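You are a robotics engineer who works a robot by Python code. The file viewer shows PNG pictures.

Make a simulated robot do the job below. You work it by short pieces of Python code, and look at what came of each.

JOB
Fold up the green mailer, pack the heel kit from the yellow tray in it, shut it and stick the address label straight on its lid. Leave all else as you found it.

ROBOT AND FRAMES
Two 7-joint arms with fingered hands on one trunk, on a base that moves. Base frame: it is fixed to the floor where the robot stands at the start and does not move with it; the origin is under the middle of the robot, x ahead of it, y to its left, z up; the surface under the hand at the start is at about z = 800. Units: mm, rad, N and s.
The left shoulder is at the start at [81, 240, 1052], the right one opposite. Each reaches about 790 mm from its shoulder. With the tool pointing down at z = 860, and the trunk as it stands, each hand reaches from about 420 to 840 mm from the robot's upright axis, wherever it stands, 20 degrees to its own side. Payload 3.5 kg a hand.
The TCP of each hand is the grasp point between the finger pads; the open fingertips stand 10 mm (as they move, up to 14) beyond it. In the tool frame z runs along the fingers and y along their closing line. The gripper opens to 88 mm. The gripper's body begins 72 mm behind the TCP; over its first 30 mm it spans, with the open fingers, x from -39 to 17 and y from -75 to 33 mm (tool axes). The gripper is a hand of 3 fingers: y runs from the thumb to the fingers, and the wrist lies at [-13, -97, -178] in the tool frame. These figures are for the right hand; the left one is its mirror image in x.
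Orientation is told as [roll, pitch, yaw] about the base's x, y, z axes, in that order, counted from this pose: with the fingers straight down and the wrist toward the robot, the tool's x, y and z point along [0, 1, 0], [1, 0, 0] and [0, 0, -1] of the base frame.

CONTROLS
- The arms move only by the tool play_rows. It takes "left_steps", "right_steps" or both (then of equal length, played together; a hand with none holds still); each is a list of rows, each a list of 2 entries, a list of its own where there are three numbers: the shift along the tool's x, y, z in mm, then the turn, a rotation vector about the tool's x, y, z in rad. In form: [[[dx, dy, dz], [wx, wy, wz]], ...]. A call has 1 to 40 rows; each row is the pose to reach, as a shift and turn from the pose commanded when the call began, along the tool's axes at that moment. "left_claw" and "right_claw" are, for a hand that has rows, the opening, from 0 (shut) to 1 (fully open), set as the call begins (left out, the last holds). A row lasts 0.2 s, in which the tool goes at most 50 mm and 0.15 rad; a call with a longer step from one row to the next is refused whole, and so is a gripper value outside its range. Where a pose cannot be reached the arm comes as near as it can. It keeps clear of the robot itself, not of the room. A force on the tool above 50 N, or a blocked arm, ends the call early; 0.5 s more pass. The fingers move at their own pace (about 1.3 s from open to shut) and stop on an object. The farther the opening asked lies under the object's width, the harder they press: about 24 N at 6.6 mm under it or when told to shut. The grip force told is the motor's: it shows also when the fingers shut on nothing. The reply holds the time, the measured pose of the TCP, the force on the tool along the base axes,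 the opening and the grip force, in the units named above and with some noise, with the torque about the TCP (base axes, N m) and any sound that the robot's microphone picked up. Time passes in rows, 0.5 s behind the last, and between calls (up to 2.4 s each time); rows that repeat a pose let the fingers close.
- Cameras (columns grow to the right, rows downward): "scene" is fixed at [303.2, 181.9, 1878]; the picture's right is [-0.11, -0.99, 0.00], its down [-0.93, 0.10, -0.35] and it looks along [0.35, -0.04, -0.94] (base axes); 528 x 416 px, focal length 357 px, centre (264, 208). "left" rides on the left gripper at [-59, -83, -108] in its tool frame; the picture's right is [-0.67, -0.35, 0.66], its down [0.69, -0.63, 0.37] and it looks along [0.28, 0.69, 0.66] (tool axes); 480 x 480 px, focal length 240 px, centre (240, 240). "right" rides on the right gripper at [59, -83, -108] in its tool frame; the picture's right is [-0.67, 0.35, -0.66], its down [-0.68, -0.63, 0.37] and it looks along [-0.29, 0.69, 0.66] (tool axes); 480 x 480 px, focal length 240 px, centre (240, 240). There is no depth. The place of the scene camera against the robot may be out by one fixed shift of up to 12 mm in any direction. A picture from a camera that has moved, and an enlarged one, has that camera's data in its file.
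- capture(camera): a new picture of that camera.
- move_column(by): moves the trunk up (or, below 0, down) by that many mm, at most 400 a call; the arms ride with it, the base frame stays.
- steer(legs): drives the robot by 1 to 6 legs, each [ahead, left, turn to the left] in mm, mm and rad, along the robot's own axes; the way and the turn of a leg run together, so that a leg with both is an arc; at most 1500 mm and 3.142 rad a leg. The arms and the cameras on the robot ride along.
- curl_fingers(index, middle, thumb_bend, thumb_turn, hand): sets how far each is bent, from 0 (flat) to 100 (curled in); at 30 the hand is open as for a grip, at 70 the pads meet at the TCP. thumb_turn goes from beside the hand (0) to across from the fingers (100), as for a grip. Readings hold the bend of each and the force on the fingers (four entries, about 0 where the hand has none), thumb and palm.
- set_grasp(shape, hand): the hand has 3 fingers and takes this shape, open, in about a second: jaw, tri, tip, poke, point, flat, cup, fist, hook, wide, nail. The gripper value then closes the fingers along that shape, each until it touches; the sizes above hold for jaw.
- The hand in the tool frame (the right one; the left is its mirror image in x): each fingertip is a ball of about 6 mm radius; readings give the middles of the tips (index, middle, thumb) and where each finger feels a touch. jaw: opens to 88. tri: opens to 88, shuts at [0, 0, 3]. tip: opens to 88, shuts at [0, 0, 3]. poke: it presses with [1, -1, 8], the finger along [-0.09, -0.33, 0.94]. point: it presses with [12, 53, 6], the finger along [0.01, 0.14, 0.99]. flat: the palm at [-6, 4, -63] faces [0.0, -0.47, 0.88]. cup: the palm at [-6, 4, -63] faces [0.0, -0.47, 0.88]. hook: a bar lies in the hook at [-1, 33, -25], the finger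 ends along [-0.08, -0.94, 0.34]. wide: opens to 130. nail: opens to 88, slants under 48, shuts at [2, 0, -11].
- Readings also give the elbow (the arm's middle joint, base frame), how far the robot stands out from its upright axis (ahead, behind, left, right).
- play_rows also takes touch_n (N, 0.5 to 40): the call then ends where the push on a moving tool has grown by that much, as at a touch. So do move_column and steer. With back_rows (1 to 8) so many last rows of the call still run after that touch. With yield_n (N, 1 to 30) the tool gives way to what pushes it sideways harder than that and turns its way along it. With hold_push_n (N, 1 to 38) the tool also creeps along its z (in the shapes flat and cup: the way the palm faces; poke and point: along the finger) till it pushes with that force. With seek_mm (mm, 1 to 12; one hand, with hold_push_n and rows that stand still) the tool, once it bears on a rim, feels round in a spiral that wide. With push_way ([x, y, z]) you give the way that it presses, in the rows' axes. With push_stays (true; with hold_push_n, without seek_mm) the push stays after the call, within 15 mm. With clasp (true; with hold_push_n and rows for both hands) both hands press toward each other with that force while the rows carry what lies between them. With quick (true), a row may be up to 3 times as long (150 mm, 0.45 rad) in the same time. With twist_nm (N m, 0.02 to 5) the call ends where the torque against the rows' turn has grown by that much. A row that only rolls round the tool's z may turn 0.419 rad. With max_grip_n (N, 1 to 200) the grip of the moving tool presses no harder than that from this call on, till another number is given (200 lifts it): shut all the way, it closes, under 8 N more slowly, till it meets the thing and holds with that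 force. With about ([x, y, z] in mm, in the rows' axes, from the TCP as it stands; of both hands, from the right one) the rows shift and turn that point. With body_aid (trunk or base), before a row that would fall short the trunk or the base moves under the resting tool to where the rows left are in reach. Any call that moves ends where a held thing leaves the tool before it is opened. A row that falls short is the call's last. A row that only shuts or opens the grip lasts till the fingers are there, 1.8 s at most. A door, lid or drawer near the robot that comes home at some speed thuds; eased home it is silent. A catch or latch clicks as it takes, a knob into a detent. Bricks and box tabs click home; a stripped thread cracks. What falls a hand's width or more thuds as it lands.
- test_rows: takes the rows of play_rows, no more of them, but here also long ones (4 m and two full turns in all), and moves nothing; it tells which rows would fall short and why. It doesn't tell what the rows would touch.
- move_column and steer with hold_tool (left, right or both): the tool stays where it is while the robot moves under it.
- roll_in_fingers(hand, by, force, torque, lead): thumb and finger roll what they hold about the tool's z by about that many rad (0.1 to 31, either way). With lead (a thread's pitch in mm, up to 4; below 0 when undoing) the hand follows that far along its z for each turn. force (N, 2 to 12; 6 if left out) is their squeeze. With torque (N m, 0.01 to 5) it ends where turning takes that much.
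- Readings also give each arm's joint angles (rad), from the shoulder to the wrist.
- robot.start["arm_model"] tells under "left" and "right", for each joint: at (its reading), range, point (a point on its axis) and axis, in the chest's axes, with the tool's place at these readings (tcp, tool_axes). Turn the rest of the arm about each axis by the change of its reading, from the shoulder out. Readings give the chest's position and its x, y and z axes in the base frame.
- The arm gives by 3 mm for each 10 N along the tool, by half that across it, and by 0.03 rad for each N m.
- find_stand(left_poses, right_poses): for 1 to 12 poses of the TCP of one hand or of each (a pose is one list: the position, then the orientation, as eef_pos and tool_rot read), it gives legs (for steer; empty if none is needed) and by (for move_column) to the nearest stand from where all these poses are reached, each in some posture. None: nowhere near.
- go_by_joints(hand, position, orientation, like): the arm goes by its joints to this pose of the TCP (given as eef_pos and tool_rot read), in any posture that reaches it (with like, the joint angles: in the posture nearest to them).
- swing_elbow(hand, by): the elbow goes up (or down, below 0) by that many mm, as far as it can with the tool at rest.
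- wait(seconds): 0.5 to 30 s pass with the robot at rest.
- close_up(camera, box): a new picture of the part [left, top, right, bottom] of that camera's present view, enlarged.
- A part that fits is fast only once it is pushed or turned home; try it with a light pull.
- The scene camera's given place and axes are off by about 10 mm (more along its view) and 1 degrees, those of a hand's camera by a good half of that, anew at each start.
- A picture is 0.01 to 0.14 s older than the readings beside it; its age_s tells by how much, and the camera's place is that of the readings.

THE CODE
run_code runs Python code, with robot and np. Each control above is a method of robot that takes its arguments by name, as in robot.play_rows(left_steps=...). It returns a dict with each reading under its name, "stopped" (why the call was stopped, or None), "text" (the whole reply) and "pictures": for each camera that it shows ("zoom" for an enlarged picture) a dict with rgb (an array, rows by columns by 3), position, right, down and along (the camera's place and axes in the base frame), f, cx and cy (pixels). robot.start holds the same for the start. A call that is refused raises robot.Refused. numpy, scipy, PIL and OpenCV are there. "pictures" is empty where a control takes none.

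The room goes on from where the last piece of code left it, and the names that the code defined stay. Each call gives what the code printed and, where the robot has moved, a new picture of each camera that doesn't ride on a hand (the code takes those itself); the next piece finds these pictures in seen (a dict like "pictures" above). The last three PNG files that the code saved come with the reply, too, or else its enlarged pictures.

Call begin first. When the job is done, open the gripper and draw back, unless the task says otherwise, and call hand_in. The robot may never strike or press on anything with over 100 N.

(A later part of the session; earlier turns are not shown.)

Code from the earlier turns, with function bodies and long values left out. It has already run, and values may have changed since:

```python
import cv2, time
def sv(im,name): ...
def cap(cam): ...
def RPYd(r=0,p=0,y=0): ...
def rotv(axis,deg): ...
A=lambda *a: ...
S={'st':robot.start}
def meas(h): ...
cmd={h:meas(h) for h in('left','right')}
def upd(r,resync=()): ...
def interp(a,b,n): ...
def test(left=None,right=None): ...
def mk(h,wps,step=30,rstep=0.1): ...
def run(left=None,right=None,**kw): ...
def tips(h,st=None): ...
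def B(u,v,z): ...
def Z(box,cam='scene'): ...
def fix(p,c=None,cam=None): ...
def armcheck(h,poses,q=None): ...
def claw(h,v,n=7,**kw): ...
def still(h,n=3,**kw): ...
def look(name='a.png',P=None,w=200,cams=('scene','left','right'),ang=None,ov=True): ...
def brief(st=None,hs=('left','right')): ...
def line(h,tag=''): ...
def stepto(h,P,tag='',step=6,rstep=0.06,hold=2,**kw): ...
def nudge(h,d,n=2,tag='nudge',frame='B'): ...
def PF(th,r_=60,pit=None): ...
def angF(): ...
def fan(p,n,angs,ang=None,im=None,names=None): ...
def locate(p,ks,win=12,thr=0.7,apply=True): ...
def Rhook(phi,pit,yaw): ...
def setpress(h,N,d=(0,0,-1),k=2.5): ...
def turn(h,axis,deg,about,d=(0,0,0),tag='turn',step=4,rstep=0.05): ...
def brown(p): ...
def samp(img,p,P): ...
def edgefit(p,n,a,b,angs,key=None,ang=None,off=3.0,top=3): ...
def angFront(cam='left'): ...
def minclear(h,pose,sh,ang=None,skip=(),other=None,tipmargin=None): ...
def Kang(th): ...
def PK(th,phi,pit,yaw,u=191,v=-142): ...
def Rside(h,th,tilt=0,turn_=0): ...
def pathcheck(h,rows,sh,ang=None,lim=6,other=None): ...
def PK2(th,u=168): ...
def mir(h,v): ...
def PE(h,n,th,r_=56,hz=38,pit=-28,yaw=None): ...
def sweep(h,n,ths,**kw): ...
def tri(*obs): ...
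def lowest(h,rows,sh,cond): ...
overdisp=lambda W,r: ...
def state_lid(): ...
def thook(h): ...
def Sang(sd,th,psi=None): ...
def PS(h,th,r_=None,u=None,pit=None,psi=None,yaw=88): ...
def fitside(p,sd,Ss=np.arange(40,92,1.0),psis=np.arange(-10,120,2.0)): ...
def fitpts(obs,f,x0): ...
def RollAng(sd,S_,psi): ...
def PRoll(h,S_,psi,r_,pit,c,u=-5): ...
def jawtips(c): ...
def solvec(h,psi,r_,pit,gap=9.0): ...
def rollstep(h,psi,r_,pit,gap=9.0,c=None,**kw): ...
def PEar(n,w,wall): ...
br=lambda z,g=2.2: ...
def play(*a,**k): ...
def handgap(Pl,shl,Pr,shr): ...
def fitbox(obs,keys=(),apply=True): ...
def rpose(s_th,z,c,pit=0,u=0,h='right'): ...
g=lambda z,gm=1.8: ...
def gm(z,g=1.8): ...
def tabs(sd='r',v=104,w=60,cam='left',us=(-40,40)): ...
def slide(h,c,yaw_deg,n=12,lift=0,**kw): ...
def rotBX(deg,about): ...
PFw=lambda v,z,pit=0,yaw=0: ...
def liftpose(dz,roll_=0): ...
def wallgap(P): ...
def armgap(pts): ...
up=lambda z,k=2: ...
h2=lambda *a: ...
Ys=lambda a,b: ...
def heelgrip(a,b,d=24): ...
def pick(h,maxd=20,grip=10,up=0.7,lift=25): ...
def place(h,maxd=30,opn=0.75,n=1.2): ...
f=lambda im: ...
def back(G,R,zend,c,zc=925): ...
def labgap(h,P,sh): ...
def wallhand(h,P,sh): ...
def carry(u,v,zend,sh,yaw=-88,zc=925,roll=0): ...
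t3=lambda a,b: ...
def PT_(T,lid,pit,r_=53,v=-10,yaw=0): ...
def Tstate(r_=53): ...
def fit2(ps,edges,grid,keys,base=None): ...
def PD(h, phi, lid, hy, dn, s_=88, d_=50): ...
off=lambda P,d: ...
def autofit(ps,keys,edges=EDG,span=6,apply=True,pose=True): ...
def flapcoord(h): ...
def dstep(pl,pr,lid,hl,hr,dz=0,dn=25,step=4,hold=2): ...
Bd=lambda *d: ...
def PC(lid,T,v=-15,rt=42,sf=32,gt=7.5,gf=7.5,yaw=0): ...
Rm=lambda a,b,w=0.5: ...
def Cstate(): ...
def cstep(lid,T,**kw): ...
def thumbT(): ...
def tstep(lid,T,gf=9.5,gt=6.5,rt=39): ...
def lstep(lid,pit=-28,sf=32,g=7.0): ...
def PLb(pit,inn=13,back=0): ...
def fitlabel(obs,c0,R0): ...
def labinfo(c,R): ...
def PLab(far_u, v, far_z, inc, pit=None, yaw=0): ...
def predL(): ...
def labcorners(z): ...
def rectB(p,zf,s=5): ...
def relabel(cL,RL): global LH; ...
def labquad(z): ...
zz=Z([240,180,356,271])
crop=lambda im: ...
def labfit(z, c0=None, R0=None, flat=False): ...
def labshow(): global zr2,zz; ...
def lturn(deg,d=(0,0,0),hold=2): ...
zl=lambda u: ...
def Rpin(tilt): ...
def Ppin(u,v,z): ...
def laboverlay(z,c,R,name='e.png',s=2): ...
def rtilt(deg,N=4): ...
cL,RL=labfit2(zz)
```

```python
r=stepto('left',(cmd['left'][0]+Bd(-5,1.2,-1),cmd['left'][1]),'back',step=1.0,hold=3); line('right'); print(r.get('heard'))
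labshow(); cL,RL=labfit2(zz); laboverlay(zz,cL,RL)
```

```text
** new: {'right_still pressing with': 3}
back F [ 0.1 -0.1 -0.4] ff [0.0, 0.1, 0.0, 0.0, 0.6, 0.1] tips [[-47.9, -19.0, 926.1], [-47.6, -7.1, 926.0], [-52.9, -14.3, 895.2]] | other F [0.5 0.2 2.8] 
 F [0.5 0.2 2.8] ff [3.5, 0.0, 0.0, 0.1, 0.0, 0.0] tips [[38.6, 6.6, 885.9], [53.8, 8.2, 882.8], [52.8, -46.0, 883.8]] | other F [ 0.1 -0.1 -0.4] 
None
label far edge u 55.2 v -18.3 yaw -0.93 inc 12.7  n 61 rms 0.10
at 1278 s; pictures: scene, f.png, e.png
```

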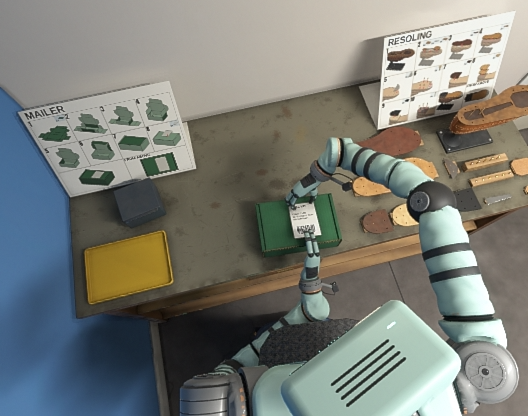

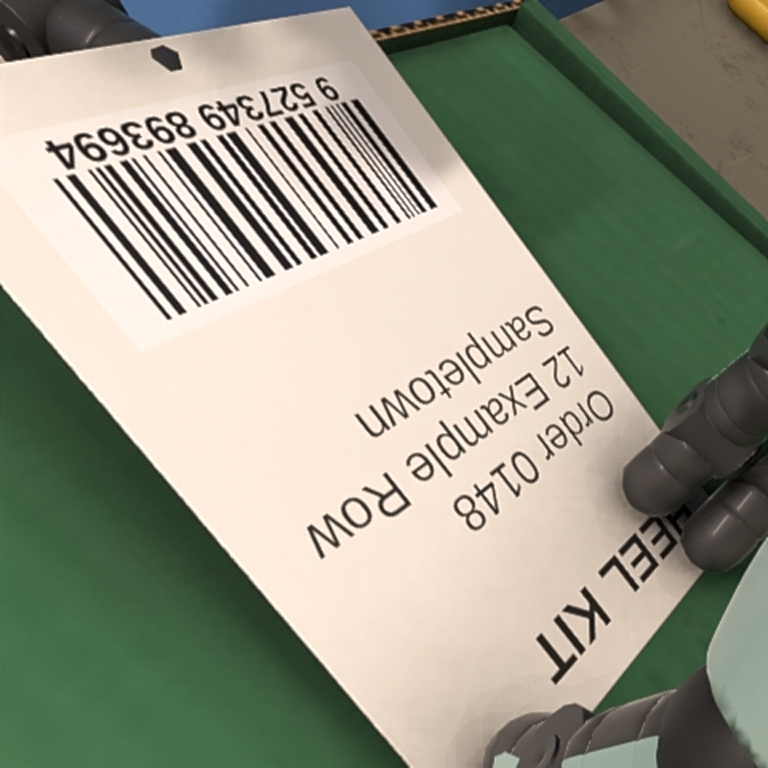

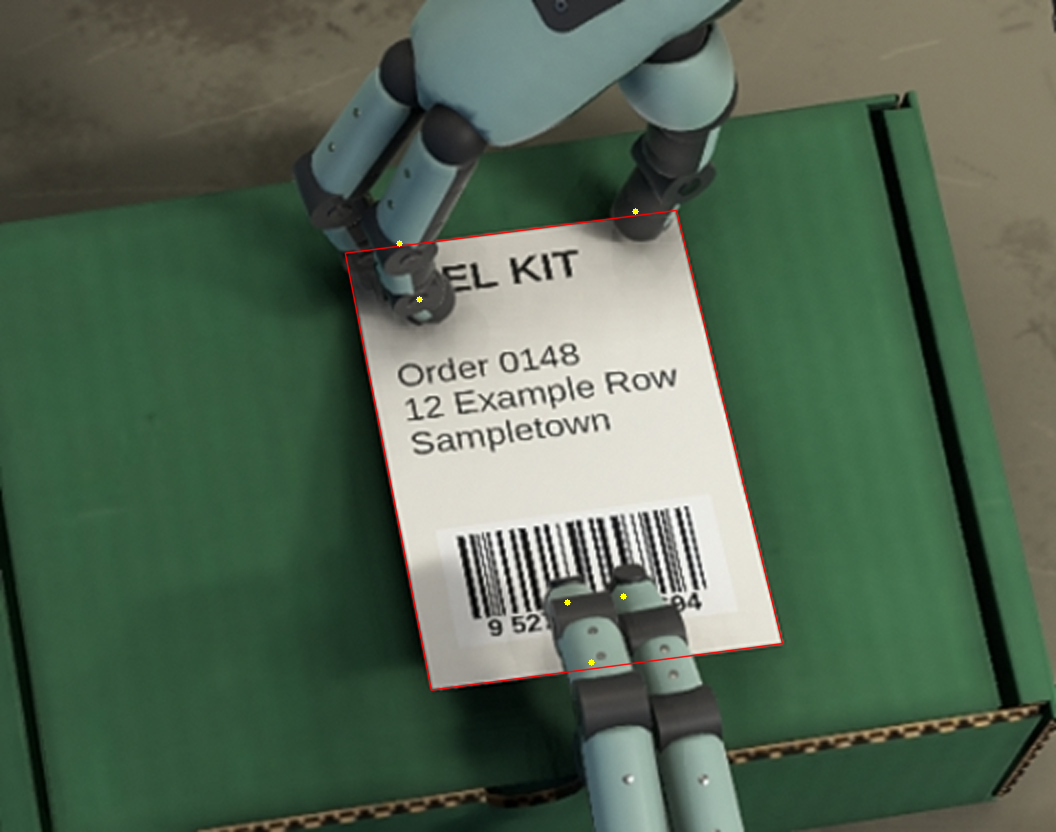

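```python
r=stepto('left',(cmd['left'][0]+Bd(0,-1.8,0),cmd['left'][1]),'side',step=0.9,hold=2); line('right')
labshow(); cL,RL=labfit2(zz)
if abs(S['lx'][2])<0.7:
    r=stepto('left',(cmd['left'][0]+Bd(-30,-2,0),cmd['left'][1]),'out',step=8,hold=6); line('right'); print(r.get('heard'))
    labshow(); cL,RL=labfit2(zz); cL,RL=labfit2(zz,flat=True)
laboverlay(zz,cL,RL)
```

```text
** new: {'right_still pressing with': 3}
side F [-0.6  0.3 -0. ] ff [0.0, 0.1, 0.0, 0.0, 0.5, 0.1] tips [[-47.7, -21.2, 926.3], [-47.4, -9.2, 926.2], [-52.7, -16.4, 895.4]] | other F [0.6 0.2 2.9] 
 F [0.6 0.2 2.9] ff [2.5, 0.1, 0.0, 0.0, 0.1, 0.0] tips [[38.6, 4.5, 888.0], [53.5, 7.6, 883.1], [52.5, -46.6, 884.2]] | other F [-0.6  0.3 -0. ] 
label far edge u 55.2 v -18.3 yaw -0.61 inc 12.9  n 61 rms 0.10
   ** new: {'right_still pressing with': 3}
out F [-0.2 -0.  -0.1] ff [0.0, 0.0, 0.0, 0.0, 0.1, 0.0] tips [[-79.2, -24.7, 927.3], [-78.3, -9.4, 927.2], [-85.8, -17.9, 896.2]] | other F [-0.1  0.2  3.6] 
 F [-0.1  0.2  3.6] ff [0.0, 3.0, 0.0, 0.0, 0.1, 0.1] tips [[38.3, 5.6, 886.2], [52.2, 7.0, 883.6], [52.1, -46.5, 883.8]] | other F [-0.2 -0.  -0.1] 
None
label far edge u 55.7 v -18.6 yaw -3.70 inc 15.2  n 52 rms 1.28
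label far edge u 54.9 v -18.3 yaw -0.60 inc 15.2  n 61 rms 0.14
at 1281 s; pictures: scene, f.png, e.png
```

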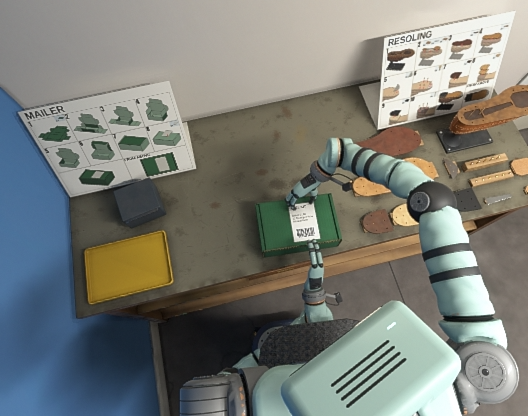

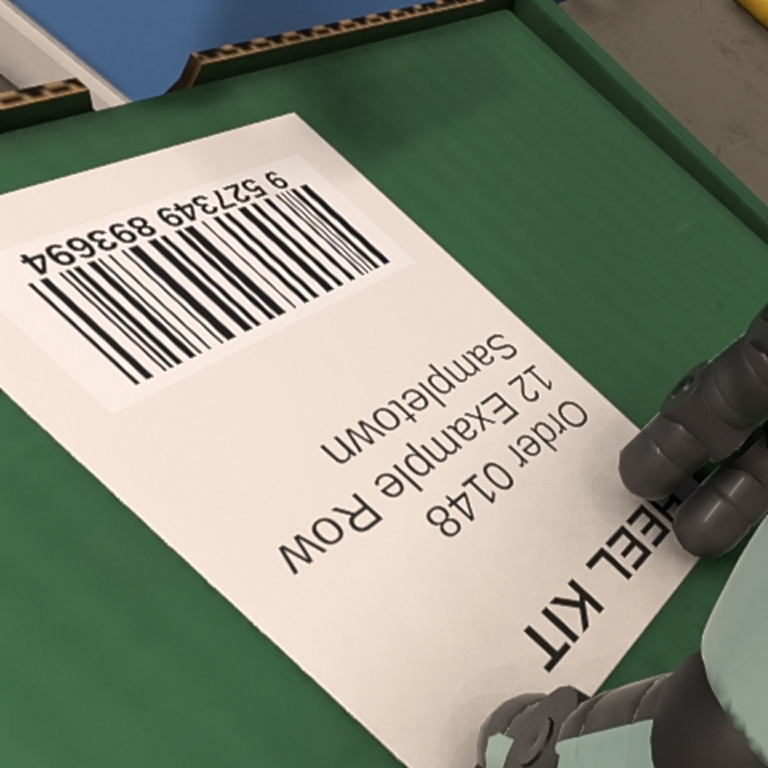

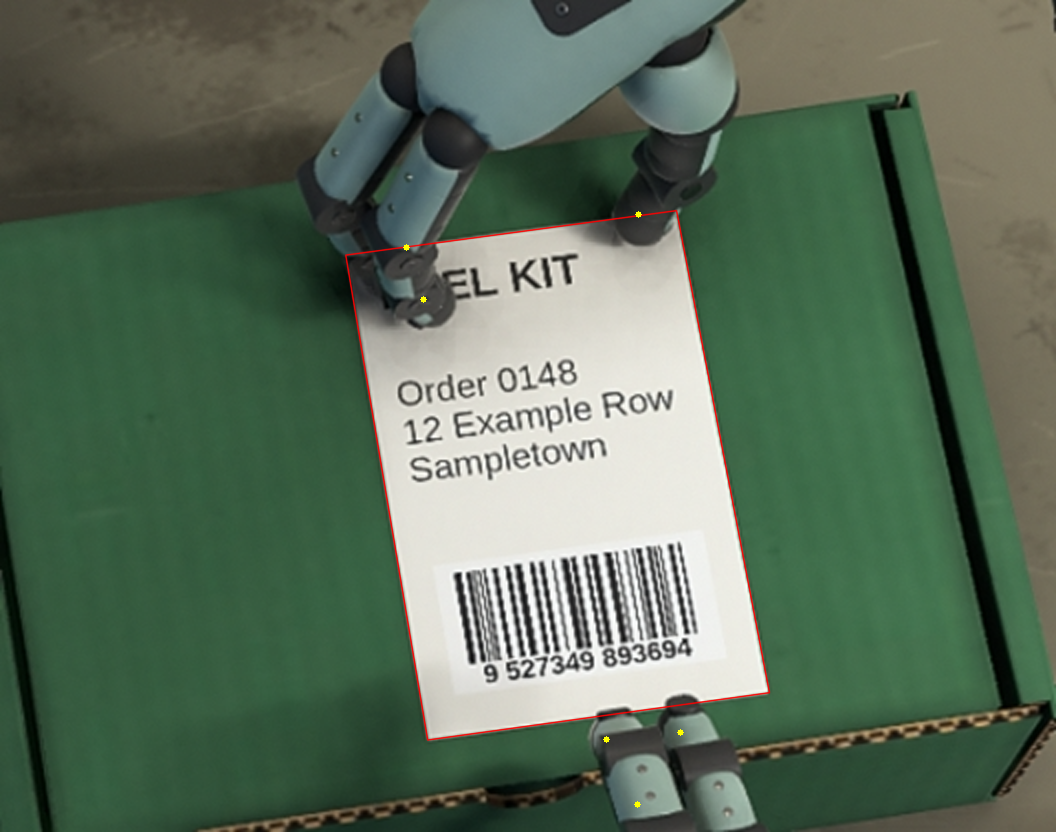

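```python
cmd['right']=meas('right'); R=cmd['right'][1]
r=play(right=[cmd['right']]*8,hold_push_n=5,push_stays=True,push_way=(R.T@A(0,0,-1)).tolist(),quiet=True); line('right','firm'); print(r.get('heard'))
p,R=cmd['left']
rowsL=mk('left',[(p+Bd(-12,0,30),R),(p+Bd(-12,40,90),R),(B(-80,160,1000),RPYd(0,-50,-30))],step=20,rstep=0.08)
print(len(rowsL)); print(test(left=rowsL)['text'])
armcheck('left',rowsL[::3]+[rowsL[-1]])
```

```text
** new: {'right_still pressing with': 5}
firm F [-0.9 -0.6  4.3] ff [0.1, 1.9, 0.0, 0.1, 3.5, 0.0] tips [[38.7, 5.6, 886.0], [52.2, 7.5, 883.3], [51.7, -45.9, 882.5]] | other F [ 0.  -0.  -0.1] 
None
16
left hand would fall short: row 12, 13, 14, 15, 16 (row 12: joint 4 at its end (1 is at the shoulder); short by 3.0 mm and 0.017 rad; the last pose is in reach with the trunk moved by 50.0 mm; with body_aid the robot looks for a place from which the rows are in reach)
left fingertips at the last pose, as now bent (base frame): [[548.0, 193.0, 1019.0], [556.0, 206.0, 1019.0], [532.0, 208.0, 995.0]]
  q [ 0.06  0.08 -1.04  1.71 -1.72 -1.31  2.1 ] e 0.0 0.00 el [194. 289. 867.] wr [383.  39. 876.]
  q [ 0.03  0.13 -1.03  1.93 -1.67 -1.21  1.92] e 0.0 0.00 el [185. 306. 868.] wr [376.  59. 921.]
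  q [-0.    0.24 -0.97  2.16 -1.53 -1.04  1.71] e 0.0 0.00 el [175. 339. 872.] wr [375. 100. 960.]
  q [-0.06  0.42 -0.81  2.4  -1.13 -0.81  1.41] e 0.0 0.00 el [161. 394. 887.] wr [381. 166. 986.]
  q [-0.07  0.67 -0.59  2.46 -0.54 -0.72  1.19] e 43.8 0.09 el [169. 465. 924.] wr [406. 235. 984.]
  q [-0.07  1.02 -0.35  2.46 -0.1  -0.59  1.21] e 59.1 0.12 el [ 186.  543. 1003.] wr [ 434.  313. 1009.]
  q [-0.08  1.   -0.33  2.46 -0.06 -0.59  1.16] e 58.7 0.12 el [182. 540. 998.] wr [ 433.  313. 1009.]
at 1283 s; pictures: scene
```

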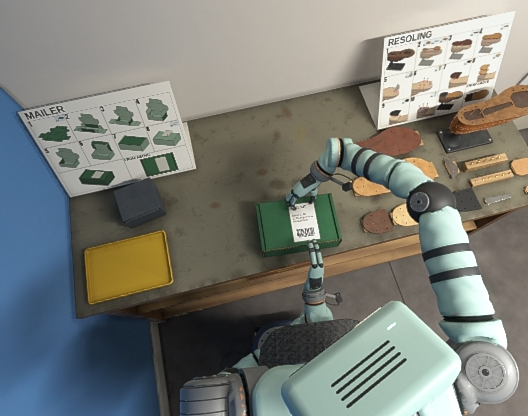

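```python
cmd['right']=meas('right')
r=stepto('right',(cmd['right'][0]+A(0,0,30),cmd['right'][1]),'lift',step=5)
p,R=cmd['left']
rowsL=mk('left',[(p+Bd(-12,0,30),R),(p+Bd(-8,30,90),R),(B(-20,130,1030),RPYd(0,-65,-25)),(B(10,220,1040),RPYd(0,-50,-30))],step=20,rstep=0.08)
t=test(left=rowsL)['text']; print(t)
armcheck('left',rowsL[::3]+[rowsL[-1]])
print([handgap(P,0.3,cmd['right'],0.45)[0] for P in rowsL])
labshow(); cL,RL=labfit2(zz,flat=True); laboverlay(zz,cL,RL)
```

```text
lift F [-0.2  0.3 -0.4] ff [0.0, 0.1, 0.0, 0.1, 0.1, 0.0] tips [[38.0, 4.3, 914.0], [51.6, 6.9, 910.1], [51.6, -46.8, 911.0]] | other F [-0.7  0.1 -0.1] 
every row is in reach
left fingertips at the last pose, as now bent (base frame): [[636.0, 257.0, 1058.0], [644.0, 270.0, 1058.0], [620.0, 272.0, 1035.0]]
  q [ 0.06  0.08 -1.04  1.71 -1.72 -1.31  2.1 ] e 0.0 0.00 el [194. 289. 866.] wr [383.  39. 876.]
  q [ 0.04  0.12 -1.04  1.91 -1.67 -1.21  1.91] e 0.0 0.00 el [188. 302. 866.] wr [378.  54. 921.]
  q [ 0.03  0.21 -0.96  2.13 -1.53 -1.04  1.72] e 0.0 0.00 el [188. 330. 869.] wr [388.  92. 961.]
  q [ 0.04  0.39 -0.76  2.33 -1.15 -0.77  1.49] e 0.0 0.00 el [196. 387. 882.] wr [417. 162. 990.]
  q [ 0.11  0.66 -0.54  2.41 -0.64 -0.64  1.38] e 0.1 0.00 el [227. 463. 922.] wr [ 451.  232. 1019.]
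  q [ 0.16  0.99 -0.39  2.41 -0.28 -0.56  1.43] e 0.0 0.00 el [244. 535. 996.] wr [ 477.  295. 1048.]
  q [ 0.17  1.32 -0.28  2.33 -0.05 -0.39  1.49] e 0.0 0.00 el [ 244.  579. 1087.] wr [ 501.  354. 1077.]
  q [ 0.17  1.32 -0.28  2.33 -0.05 -0.39  1.49] e 0.0 0.00 el [ 244.  579. 1087.] wr [ 501.  354. 1077.]
[np.float64(115.8), np.float64(122.3), np.float64(121.2), np.float64(121.7), np.float64(122.6), np.float64(123.3), np.float64(115.7), np.float64(110.3), np.float64(107.4), np.float64(107.0), np.float64(109.3), np.float64(114.1), np.float64(121.1), np.float64(130.1), np.float64(142.9), np.float64(156.9), np.float64(171.8), np.float64(187.3), np.float64(203.3)]
label far edge u 55.0 v -18.3 yaw -0.61 inc 15.3  n 61 rms 0.15
at 1285 s; pictures: scene, f.png, e.png
```

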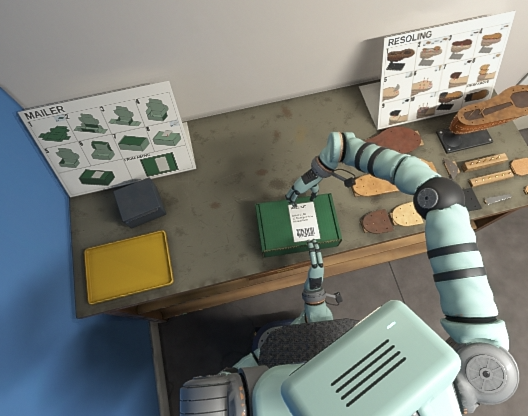

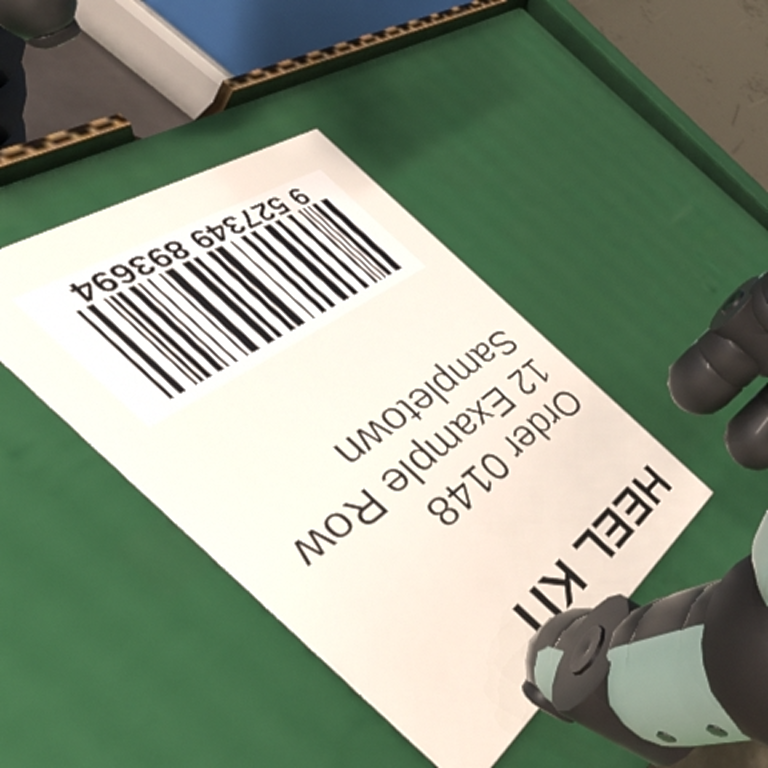

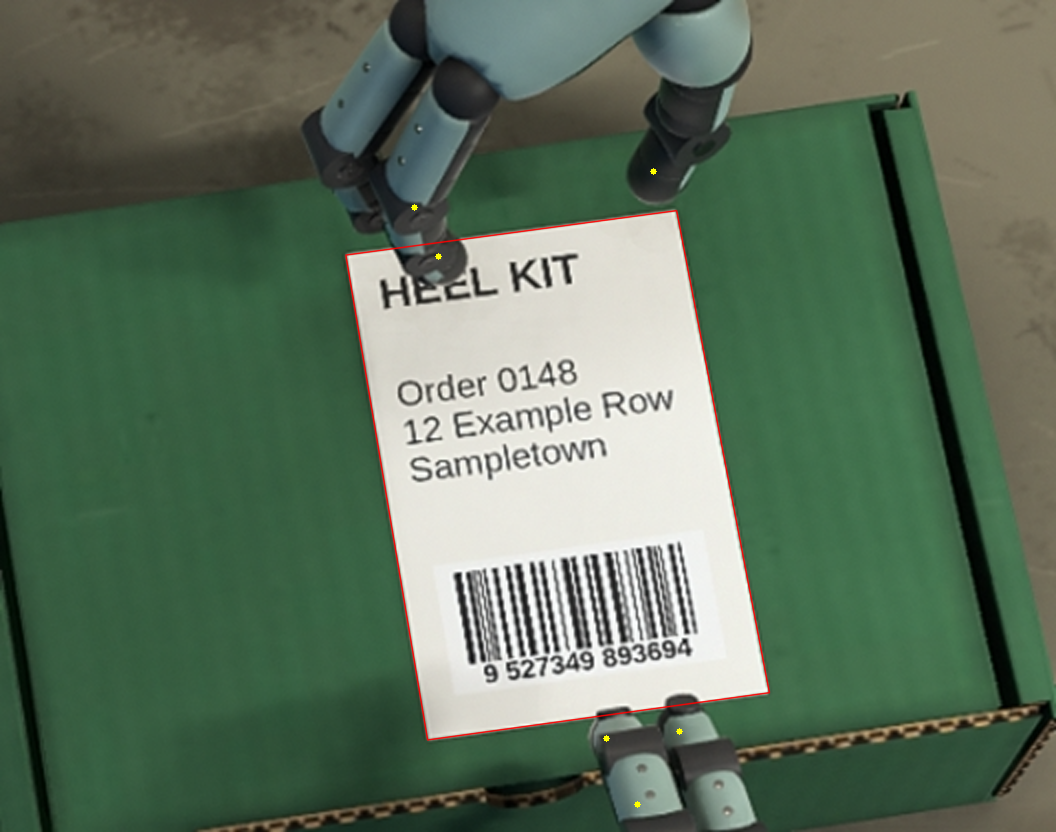

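```python
p,R=cmd['left']
rowsL=mk('left',[(p+Bd(-12,0,30),R),(p+Bd(-8,30,90),R),(B(-20,130,1030),RPYd(0,-65,-25)),(B(-5,175,1035),RPYd(0,-57,-28))],step=20,rstep=0.08)
r=run(left=rowsL+[rowsL[-1]]*2,quiet=True); line('left'); print(r['stopped'],r['left_elbow'])
zb=Z([60,120,200,200]); sv(cv2.resize(np.asarray(zb['rgb']).astype(np.uint8),None,fx=2.4,fy=2.4,interpolation=cv2.INTER_CUBIC),'e.png')
c=fix(dict(cap('left'),cam='left')); sv(cv2.resize(np.asarray(c['rgb']).astype(np.uint8),None,fx=1.6,fy=1.6,interpolation=cv2.INTER_CUBIC),'f.png')
```

```text
F [-0.1 -0.   0.2] ff [0.0, 0.1, 0.0, 0.0, 0.0, 0.0] tips [[9.8, 161.7, 1055.1], [18.0, 174.7, 1054.3], [-3.1, 175.9, 1029.0]] | other F [0.2 0.2 0. ] 
None [251.9, 549.4, 1023.3]
at 1289 s; pictures: scene, e.png, f.png
```

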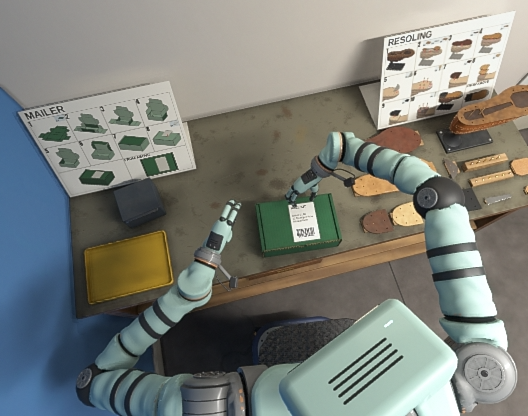

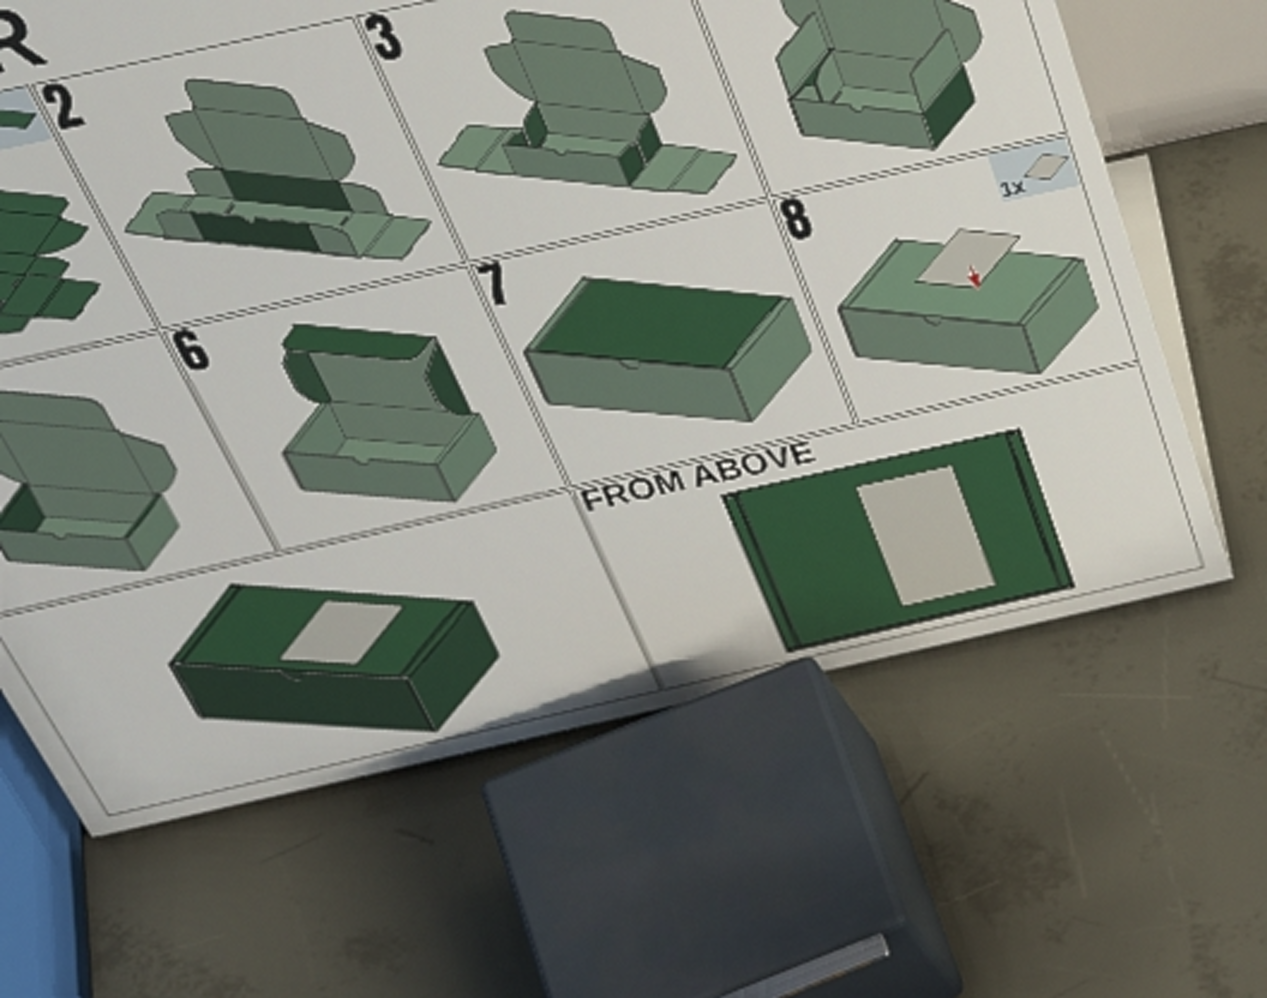

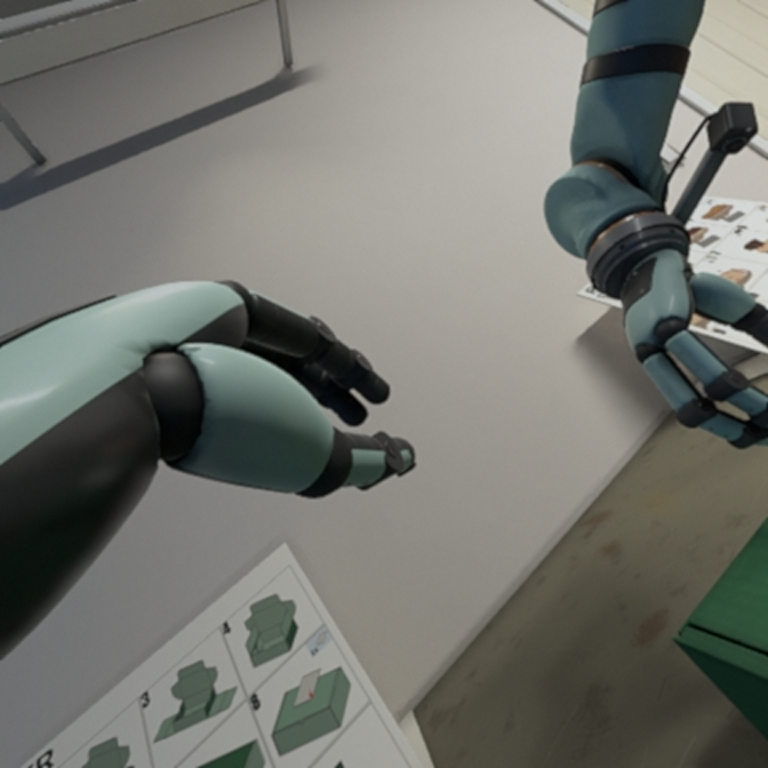

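```python
RP=Rpin(0)
def press_at(u,v,N,hold=8,up=12):
    z0=zl(u)+6.5
    P=Ppin(u,v,z0+up); rows=mk('right',[P],12,0.06); run(right=rows+[rows[-1]],quiet=True)
    stepto('right',Ppin(u,v,z0+2.0),'  over',step=4,hold=2)
    R=cmd['right'][1]
    r=play(right=[cmd['right']]*hold,hold_push_n=N,push_way=(R.T@A(0,0,-1)).tolist(),quiet=True); line('right','  press'); print('    lid z',round(zl(u),1),r.get('heard'),r['stopped'])
    r=upd(robot.wait(seconds=1.0)); line('right','  hold')
    m=meas('right'); cmd['right']=m
    r=stepto('right',(m[0]+A(0,0,up+4),m[1]),'  up',step=5,hold=1)
press_at(0,-18.5,6)
labshow(); cL,RL=labfit2(zz,flat=True); laboverlay(zz,cL,RL)
```

```text
over F [ 0.3 -0.1 -0.1] ff [0.0, 0.0, 0.0, 0.1, 0.0, 0.1] tips [[-12.6, 8.5, 884.1], [1.5, 11.1, 883.1], [1.3, -42.7, 883.2]] | other F [-0.1  0.4 -0.1] 
  press F [-0.1 -0.2  4.8] ff [0.0, 0.0, 0.0, 0.0, 7.5, 0.0] tips [[-11.6, 7.3, 881.8], [2.2, 7.8, 881.1], [2.2, -43.7, 880.5]] | other F [-0.1  0.1  0.2] 
    lid z 873.8 None None
  hold F [ 0.1 -0.5  7.6] ff [0.0, 0.0, 0.1, 0.1, 7.4, 0.0] tips [[-11.5, 7.2, 881.7], [2.3, 7.7, 880.9], [2.3, -43.8, 880.4]] | other F [-0.  -0.1  0.1] 
   ! right off by [-1.  -0.9 -4. ] 0.007
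  up F [-0.7 -0.4  0.4] ff [0.1, 0.0, 0.1, 0.0, 0.0, 0.0] tips [[-12.6, 6.4, 893.9], [1.2, 6.8, 893.1], [1.2, -44.6, 892.2]] | other F [ 0.3  1.  -0.5] 
label far edge u 55.0 v -18.1 yaw -0.48 inc 15.3  n 54 rms 1.62
at 1297 s; pictures: scene, f.png, e.png
```

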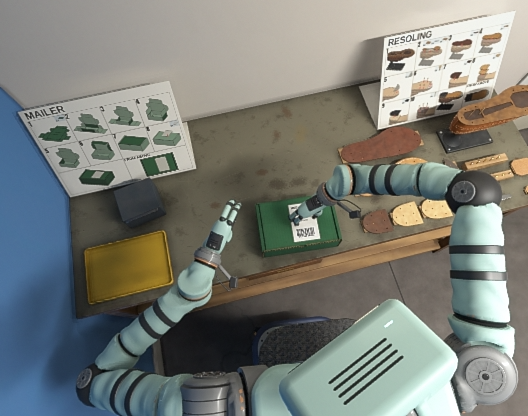

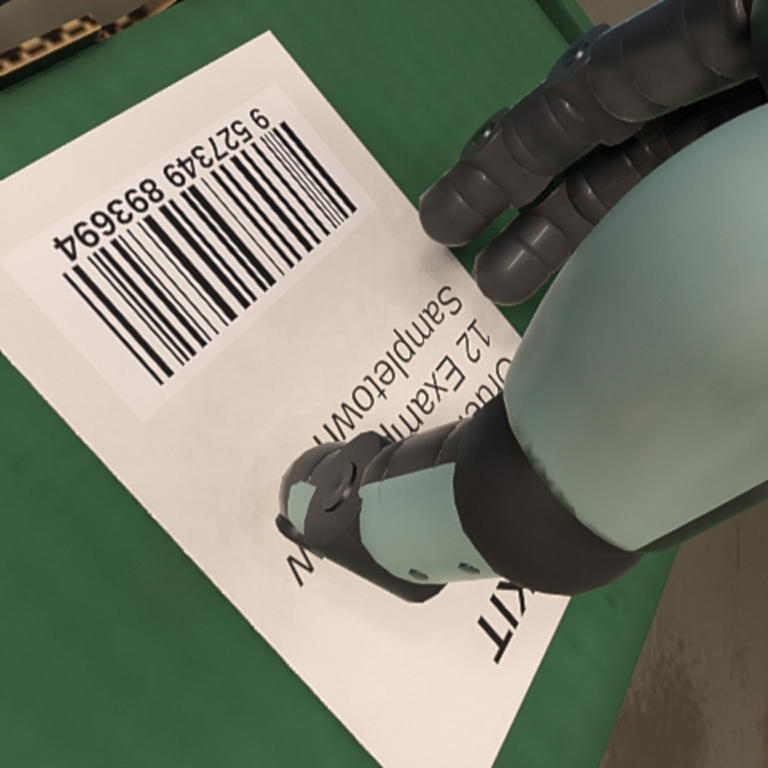

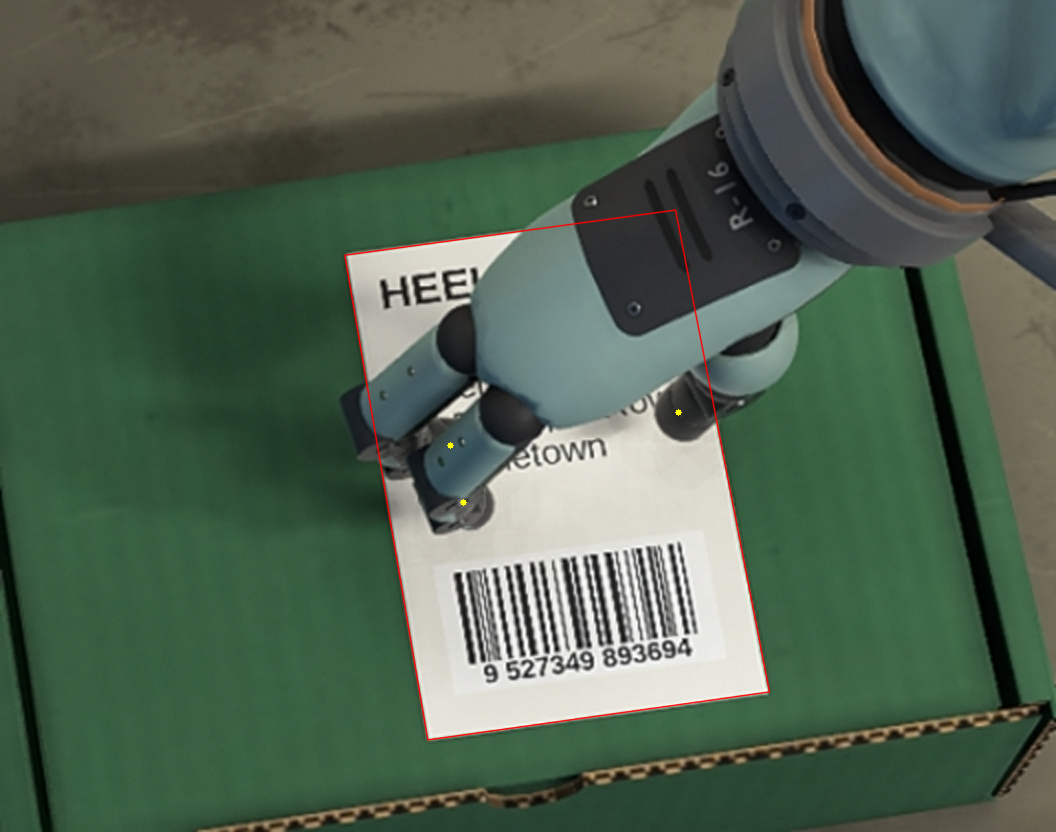

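```python
r=claw('right',0.12)
T=np.array(r['right_fingertips']); offP=(T[1]+T[2])/2*A(0,1,1)+A(0,0,0.3)
RP=rotv(Bd(1,0,0),-1.5)@Rpin(0)
def press_at(u,v,N,hold=9,up=10):
    z0=zl(u)+6.5
    P=Ppin(u,v,z0+up); rows=mk('right',[P],12,0.06)
    rows+=interp(P,Ppin(u,v,z0+2.5),2); run(right=rows+[rows[-1]]*2,quiet=True)
    R=cmd['right'][1]
    r=play(right=[cmd['right']]*hold,hold_push_n=N,push_way=(R.T@A(0,0,-1)).tolist(),quiet=True)
    r2=upd(robot.wait(seconds=1.0)); line('right','press (%d,%d) lid %.1f'%(u,v,zl(u)))
    if r.get('heard') or r['stopped']: print('    ',r.get('heard'),r['stopped'])
    m=meas('right'); cmd['right']=m
    rows=mk('right',[(m[0]+A(0,0,up+5),m[1])],5); run(right=rows+[rows[-1]],quiet=True)
for u,v in [(-2,-18),(-24,-18),(-44,-18)]:
    press_at(u,v,8)
labshow()
```

```text
right claw 0.12 [[5.2, 10.6, 4.1], [-8.8, 10.9, 2.8], [-0.2, -12.4, 2.1]] [65.0, 66.0, 65.0, 100.0] 10.6 0.1
press (-2,-18) lid 873.7 F [ 0.9 -0.2  5.6] ff [1.4, 0.1, 0.1, 0.0, 3.7, 0.0] tips [[-8.4, -6.8, 881.1], [5.0, -4.7, 881.4], [-0.4, -28.5, 882.1]] | other F [0.  0.  0.2] 
press (-24,-18) lid 872.8 F [-1.3 -0.3  8.2] ff [0.1, 5.6, 0.0, 0.1, 2.8, 0.0] tips [[-30.8, -6.3, 881.7], [-16.6, -5.2, 881.3], [-21.5, -29.0, 882.6]] | other F [0.1 0.1 0.3] 
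   ! right off by [ 0.5  0.3 -4.6] 0.003
press (-44,-18) lid 871.9 F [-0.3 -0.  12.1] ff [0.0, 4.6, 0.0, 0.0, 6.2, 0.0] tips [[-52.5, -5.8, 878.5], [-38.5, -4.0, 879.2], [-43.1, -30.7, 879.3]] | other F [ 0.   0.  -0.4]
at 1315 s; pictures: scene, e.png, f.png
```

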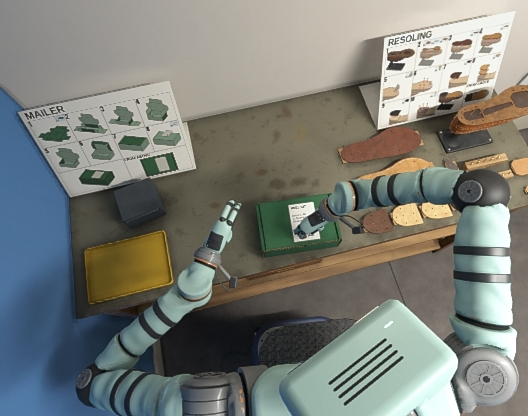

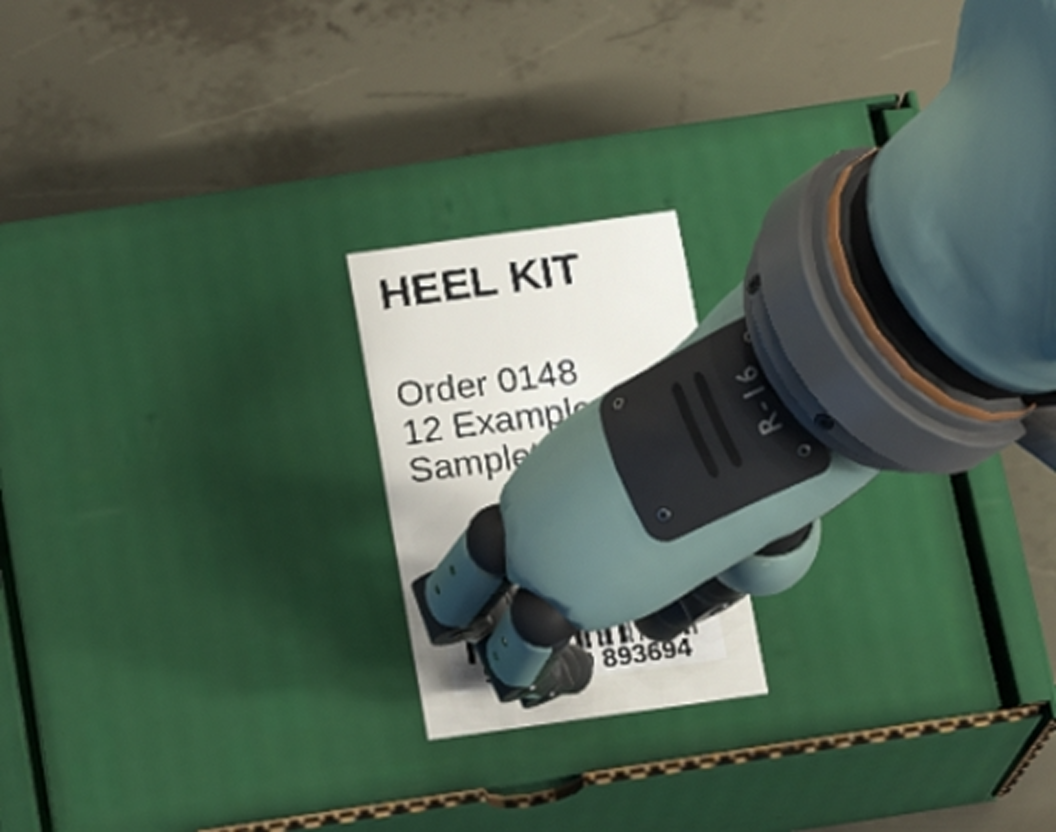

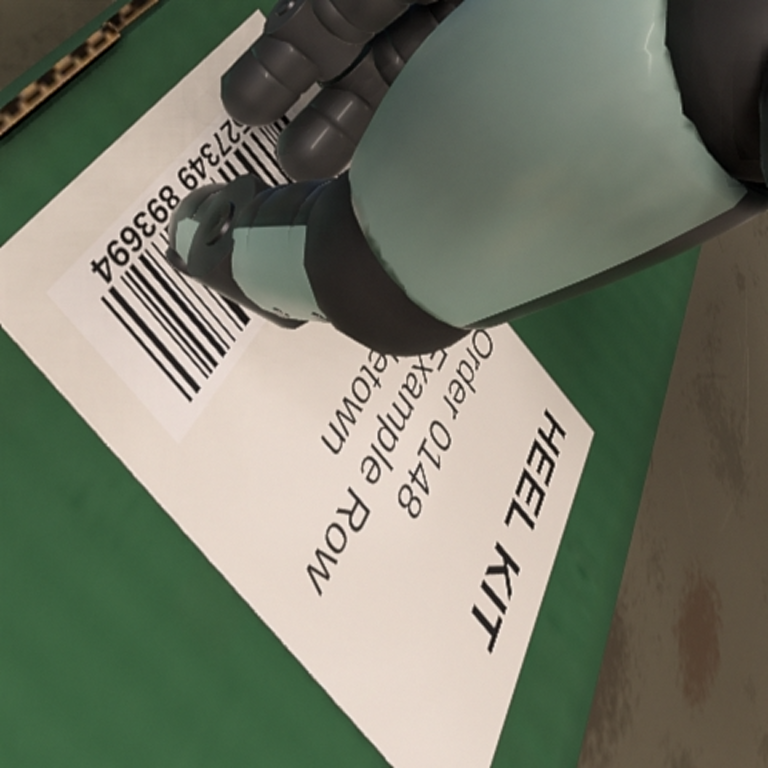

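```python
for u,v in [(-44,-1),(-44,-37),(-20,-37),(-20,-1),(2,-1),(20,-1),(20,-37),(22,-19),(42,-37),(42,-1)]:
    press_at(u,v,6.5,hold=8)
labshow()
```

```text
press (-44,-1) lid 871.9 F [0.1 0.  5.6] ff [0.0, 0.4, 0.0, 0.1, 5.8, 0.0] tips [[-50.7, 12.6, 879.2], [-36.3, 13.6, 879.9], [-40.7, -11.0, 880.6]] | other F [ 0.1  0.  -0.1] 
press (-44,-37) lid 871.9 F [ 0.2 -0.1  6. ] ff [0.1, 4.4, 0.1, 0.0, 0.7, 0.1] tips [[-52.0, -24.1, 877.9], [-37.0, -22.5, 878.3], [-42.6, -47.0, 879.9]] | other F [-0.2  0.  -0.4] 
press (-20,-37) lid 872.9 F [-0.   0.6  5.4] ff [0.0, 4.4, 0.1, 0.1, 1.2, 0.0] tips [[-28.2, -24.8, 880.4], [-13.5, -23.9, 881.2], [-19.5, -45.8, 881.7]] | other F [-0.  -0.  -0.1] 
press (-20,-1) lid 872.9 F [ 0.5 -0.7  7.3] ff [0.0, 0.1, 0.0, 0.1, 8.2, 0.0] tips [[-26.7, 11.0, 880.7], [-12.4, 12.9, 879.8], [-17.1, -12.3, 881.2]] | other F [-0. -0.  0.] 
press (2,-1) lid 873.9 F [ 0.2 -0.3  5.8] ff [0.1, 0.9, 0.0, 0.0, 4.8, 0.0] tips [[-3.7, 11.3, 880.5], [10.4, 13.3, 880.7], [4.8, -12.4, 881.7]] | other F [ 0.2  0.  -0. ] 
press (20,-1) lid 874.6 F [ 0.1 -0.7  6. ] ff [0.0, 2.8, 0.1, 0.0, 3.4, 0.0] tips [[12.7, 10.7, 881.6], [26.9, 13.0, 881.3], [21.1, -12.9, 882.7]] | other F [ 0.1 -0.2 -0.3] 
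press (20,-37) lid 874.6 F [ 0.4 -0.5  5.9] ff [0.0, 3.1, 0.1, 0.1, 2.1, 0.0] tips [[13.4, -25.2, 880.5], [27.9, -23.7, 880.6], [22.7, -47.0, 881.7]] | other F [0.1 0.1 0.5] 
press (22,-19) lid 874.7 F [ 0.  -0.3  8.3] ff [0.0, 1.4, 0.1, 0.1, 6.7, 0.0] tips [[13.3, -5.9, 881.9], [27.2, -4.8, 882.3], [22.5, -30.0, 882.0]] | other F [ 0.1  0.2 -0.1] 
press (42,-37) lid 875.5 F [-0.  -1.1  8.1] ff [0.0, 2.9, 0.1, 0.0, 5.3, 0.0] tips [[34.7, -24.9, 883.2], [50.5, -23.9, 883.7], [43.8, -49.0, 883.3]] | other F [-0.   0.2  0. ] 
press (42,-1) lid 875.5 F [ 0.5 -1.4  6.5] ff [0.1, 1.3, 0.1, 0.0, 4.6, 0.1] tips [[34.6, 11.2, 881.8], [48.8, 11.9, 882.8], [43.6, -11.8, 883.4]] | other F [ 0.2 -0.1  0.1]
at 1370 s; pictures: scene, e.png, f.png
```

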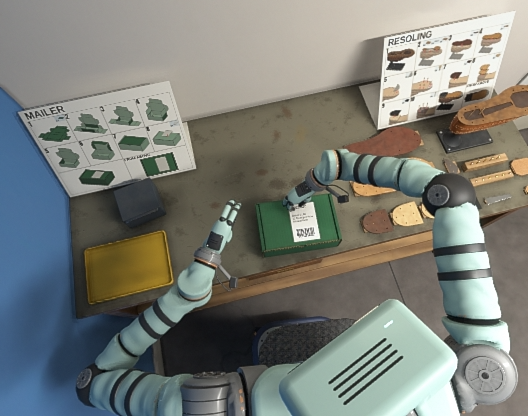

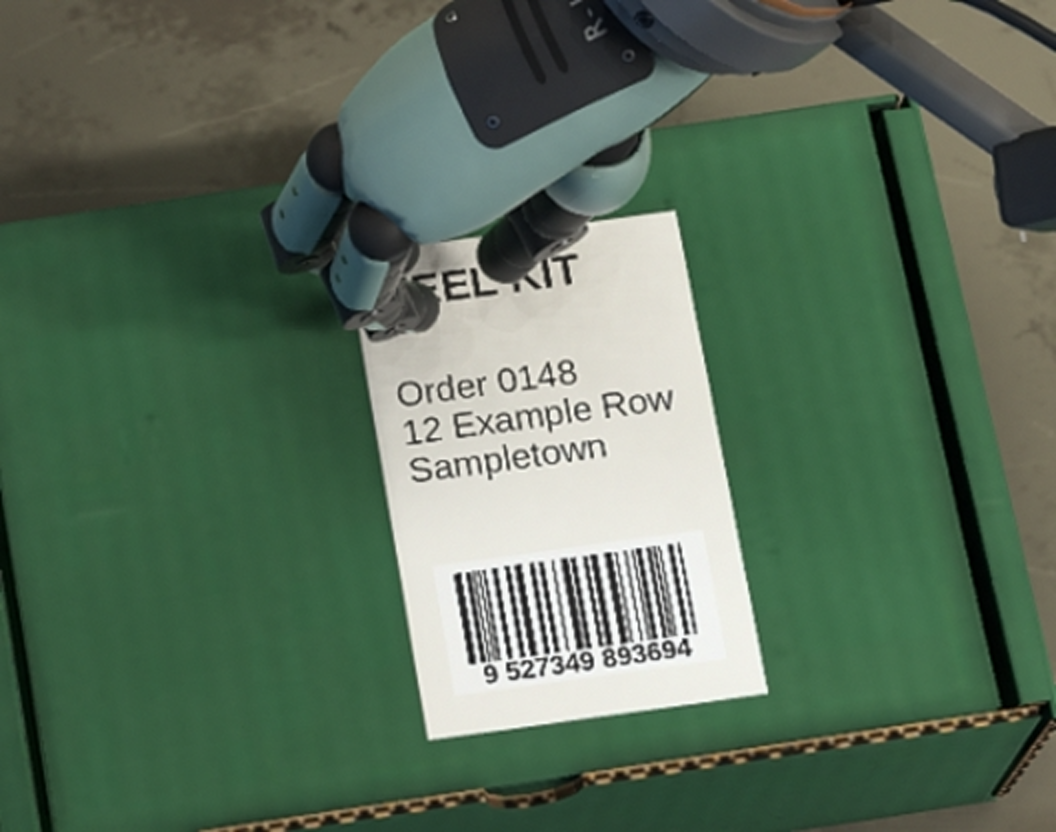

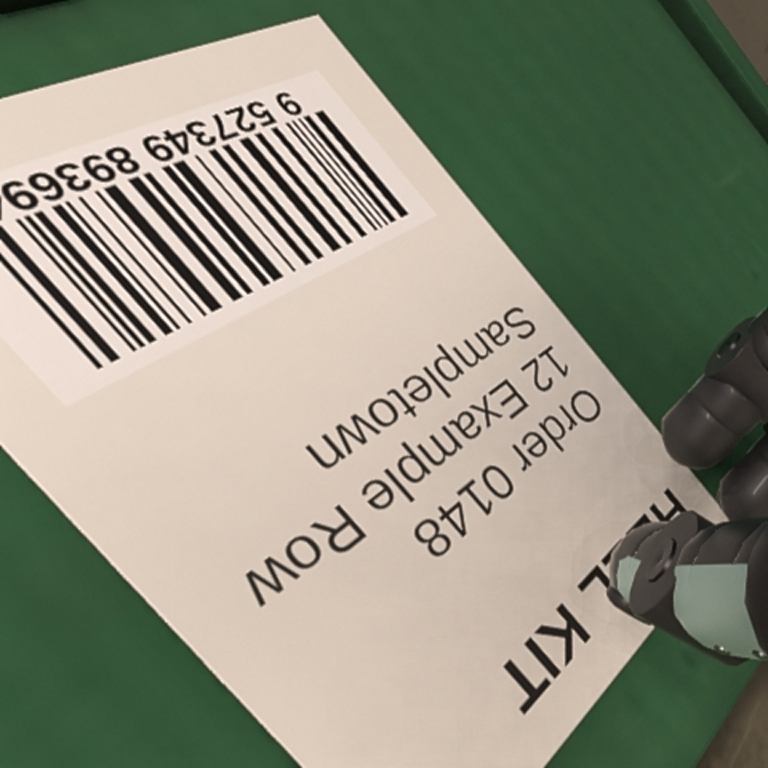

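```python
u,v=20,-18
z0=zl(u)+6.5
P=Ppin(u,v,z0+10); rows=mk('right',[P],12,0.06)+interp(P,Ppin(u,v,z0+2.5),2); run(right=rows+[rows[-1]]*2,quiet=True)
R=cmd['right'][1]; pw=(R.T@A(0,0,-1)).tolist()
r=play(right=[cmd['right']]*8,hold_push_n=2.5,push_way=pw,quiet=True); line('right','on')
za=Z([250,186,350,264])
p,R=cmd['right']
rows=[(p+Bd(k,0,0),R) for k in (1,2,3,4,5,5,5)]
r=play(right=rows,hold_push_n=2.5,push_way=pw,quiet=True); line('right','drag')
m=meas('right'); cmd['right']=m
rows=mk('right',[(m[0]+A(0,0,15),m[1])],5); run(right=rows+[rows[-1]],quiet=True)
rows=mk('right',[(B(-10,-140,1000),RPYd(0,-15,65))],20,0.08); print(test(right=rows)['text']); r=run(right=rows+[rows[-1]]*2,quiet=True); line('right','away')
zb=Z([250,186,350,264])
labshow(); cL,RL=labfit(zz,flat=True); laboverlay(zz,cL,RL)
a=np.asarray(za['rgb']).astype(float); b=np.asarray(zb['rgb']).astype(float)
sv(cv2.resize(np.clip(128+2*(a-b),0,255).astype(np.uint8),None,fx=2,fy=2),'g.png')
```

```text
on F [0.3 0.2 1.6] ff [0.0, 1.5, 0.0, 0.0, 0.7, 0.1] tips [[12.9, -7.3, 880.9], [27.6, -5.4, 881.2], [21.9, -30.4, 882.4]] | other F [-0.2 -0.2 -0.2] 
drag F [-1.2  0.7  2.5] ff [0.0, 0.8, 0.0, 0.1, 0.5, 0.0] tips [[18.0, -5.8, 881.6], [31.8, -4.6, 882.3], [26.9, -28.9, 883.1]] | other F [ 0.   0.1 -0. ] 
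every row is in reach
right fingertips at the last pose, as now bent (base frame): [[613.0, -76.0, 1000.0], [625.0, -83.0, 999.0], [608.0, -100.0, 995.0]]
away F [-0.1 -0.  -0. ] ff [0.1, 0.0, 0.0, 0.0, 0.0, 0.1] tips [[-8.9, -126.9, 999.2], [3.6, -134.4, 998.2], [-15.3, -150.2, 994.0]] | other F [-0.   0.2  0.1] 
label far edge u 55.0 v -18.3 yaw -0.64 inc 15.3  n 75 rms 0.16
at 1379 s; pictures: scene, f.png, e.png, g.png
```

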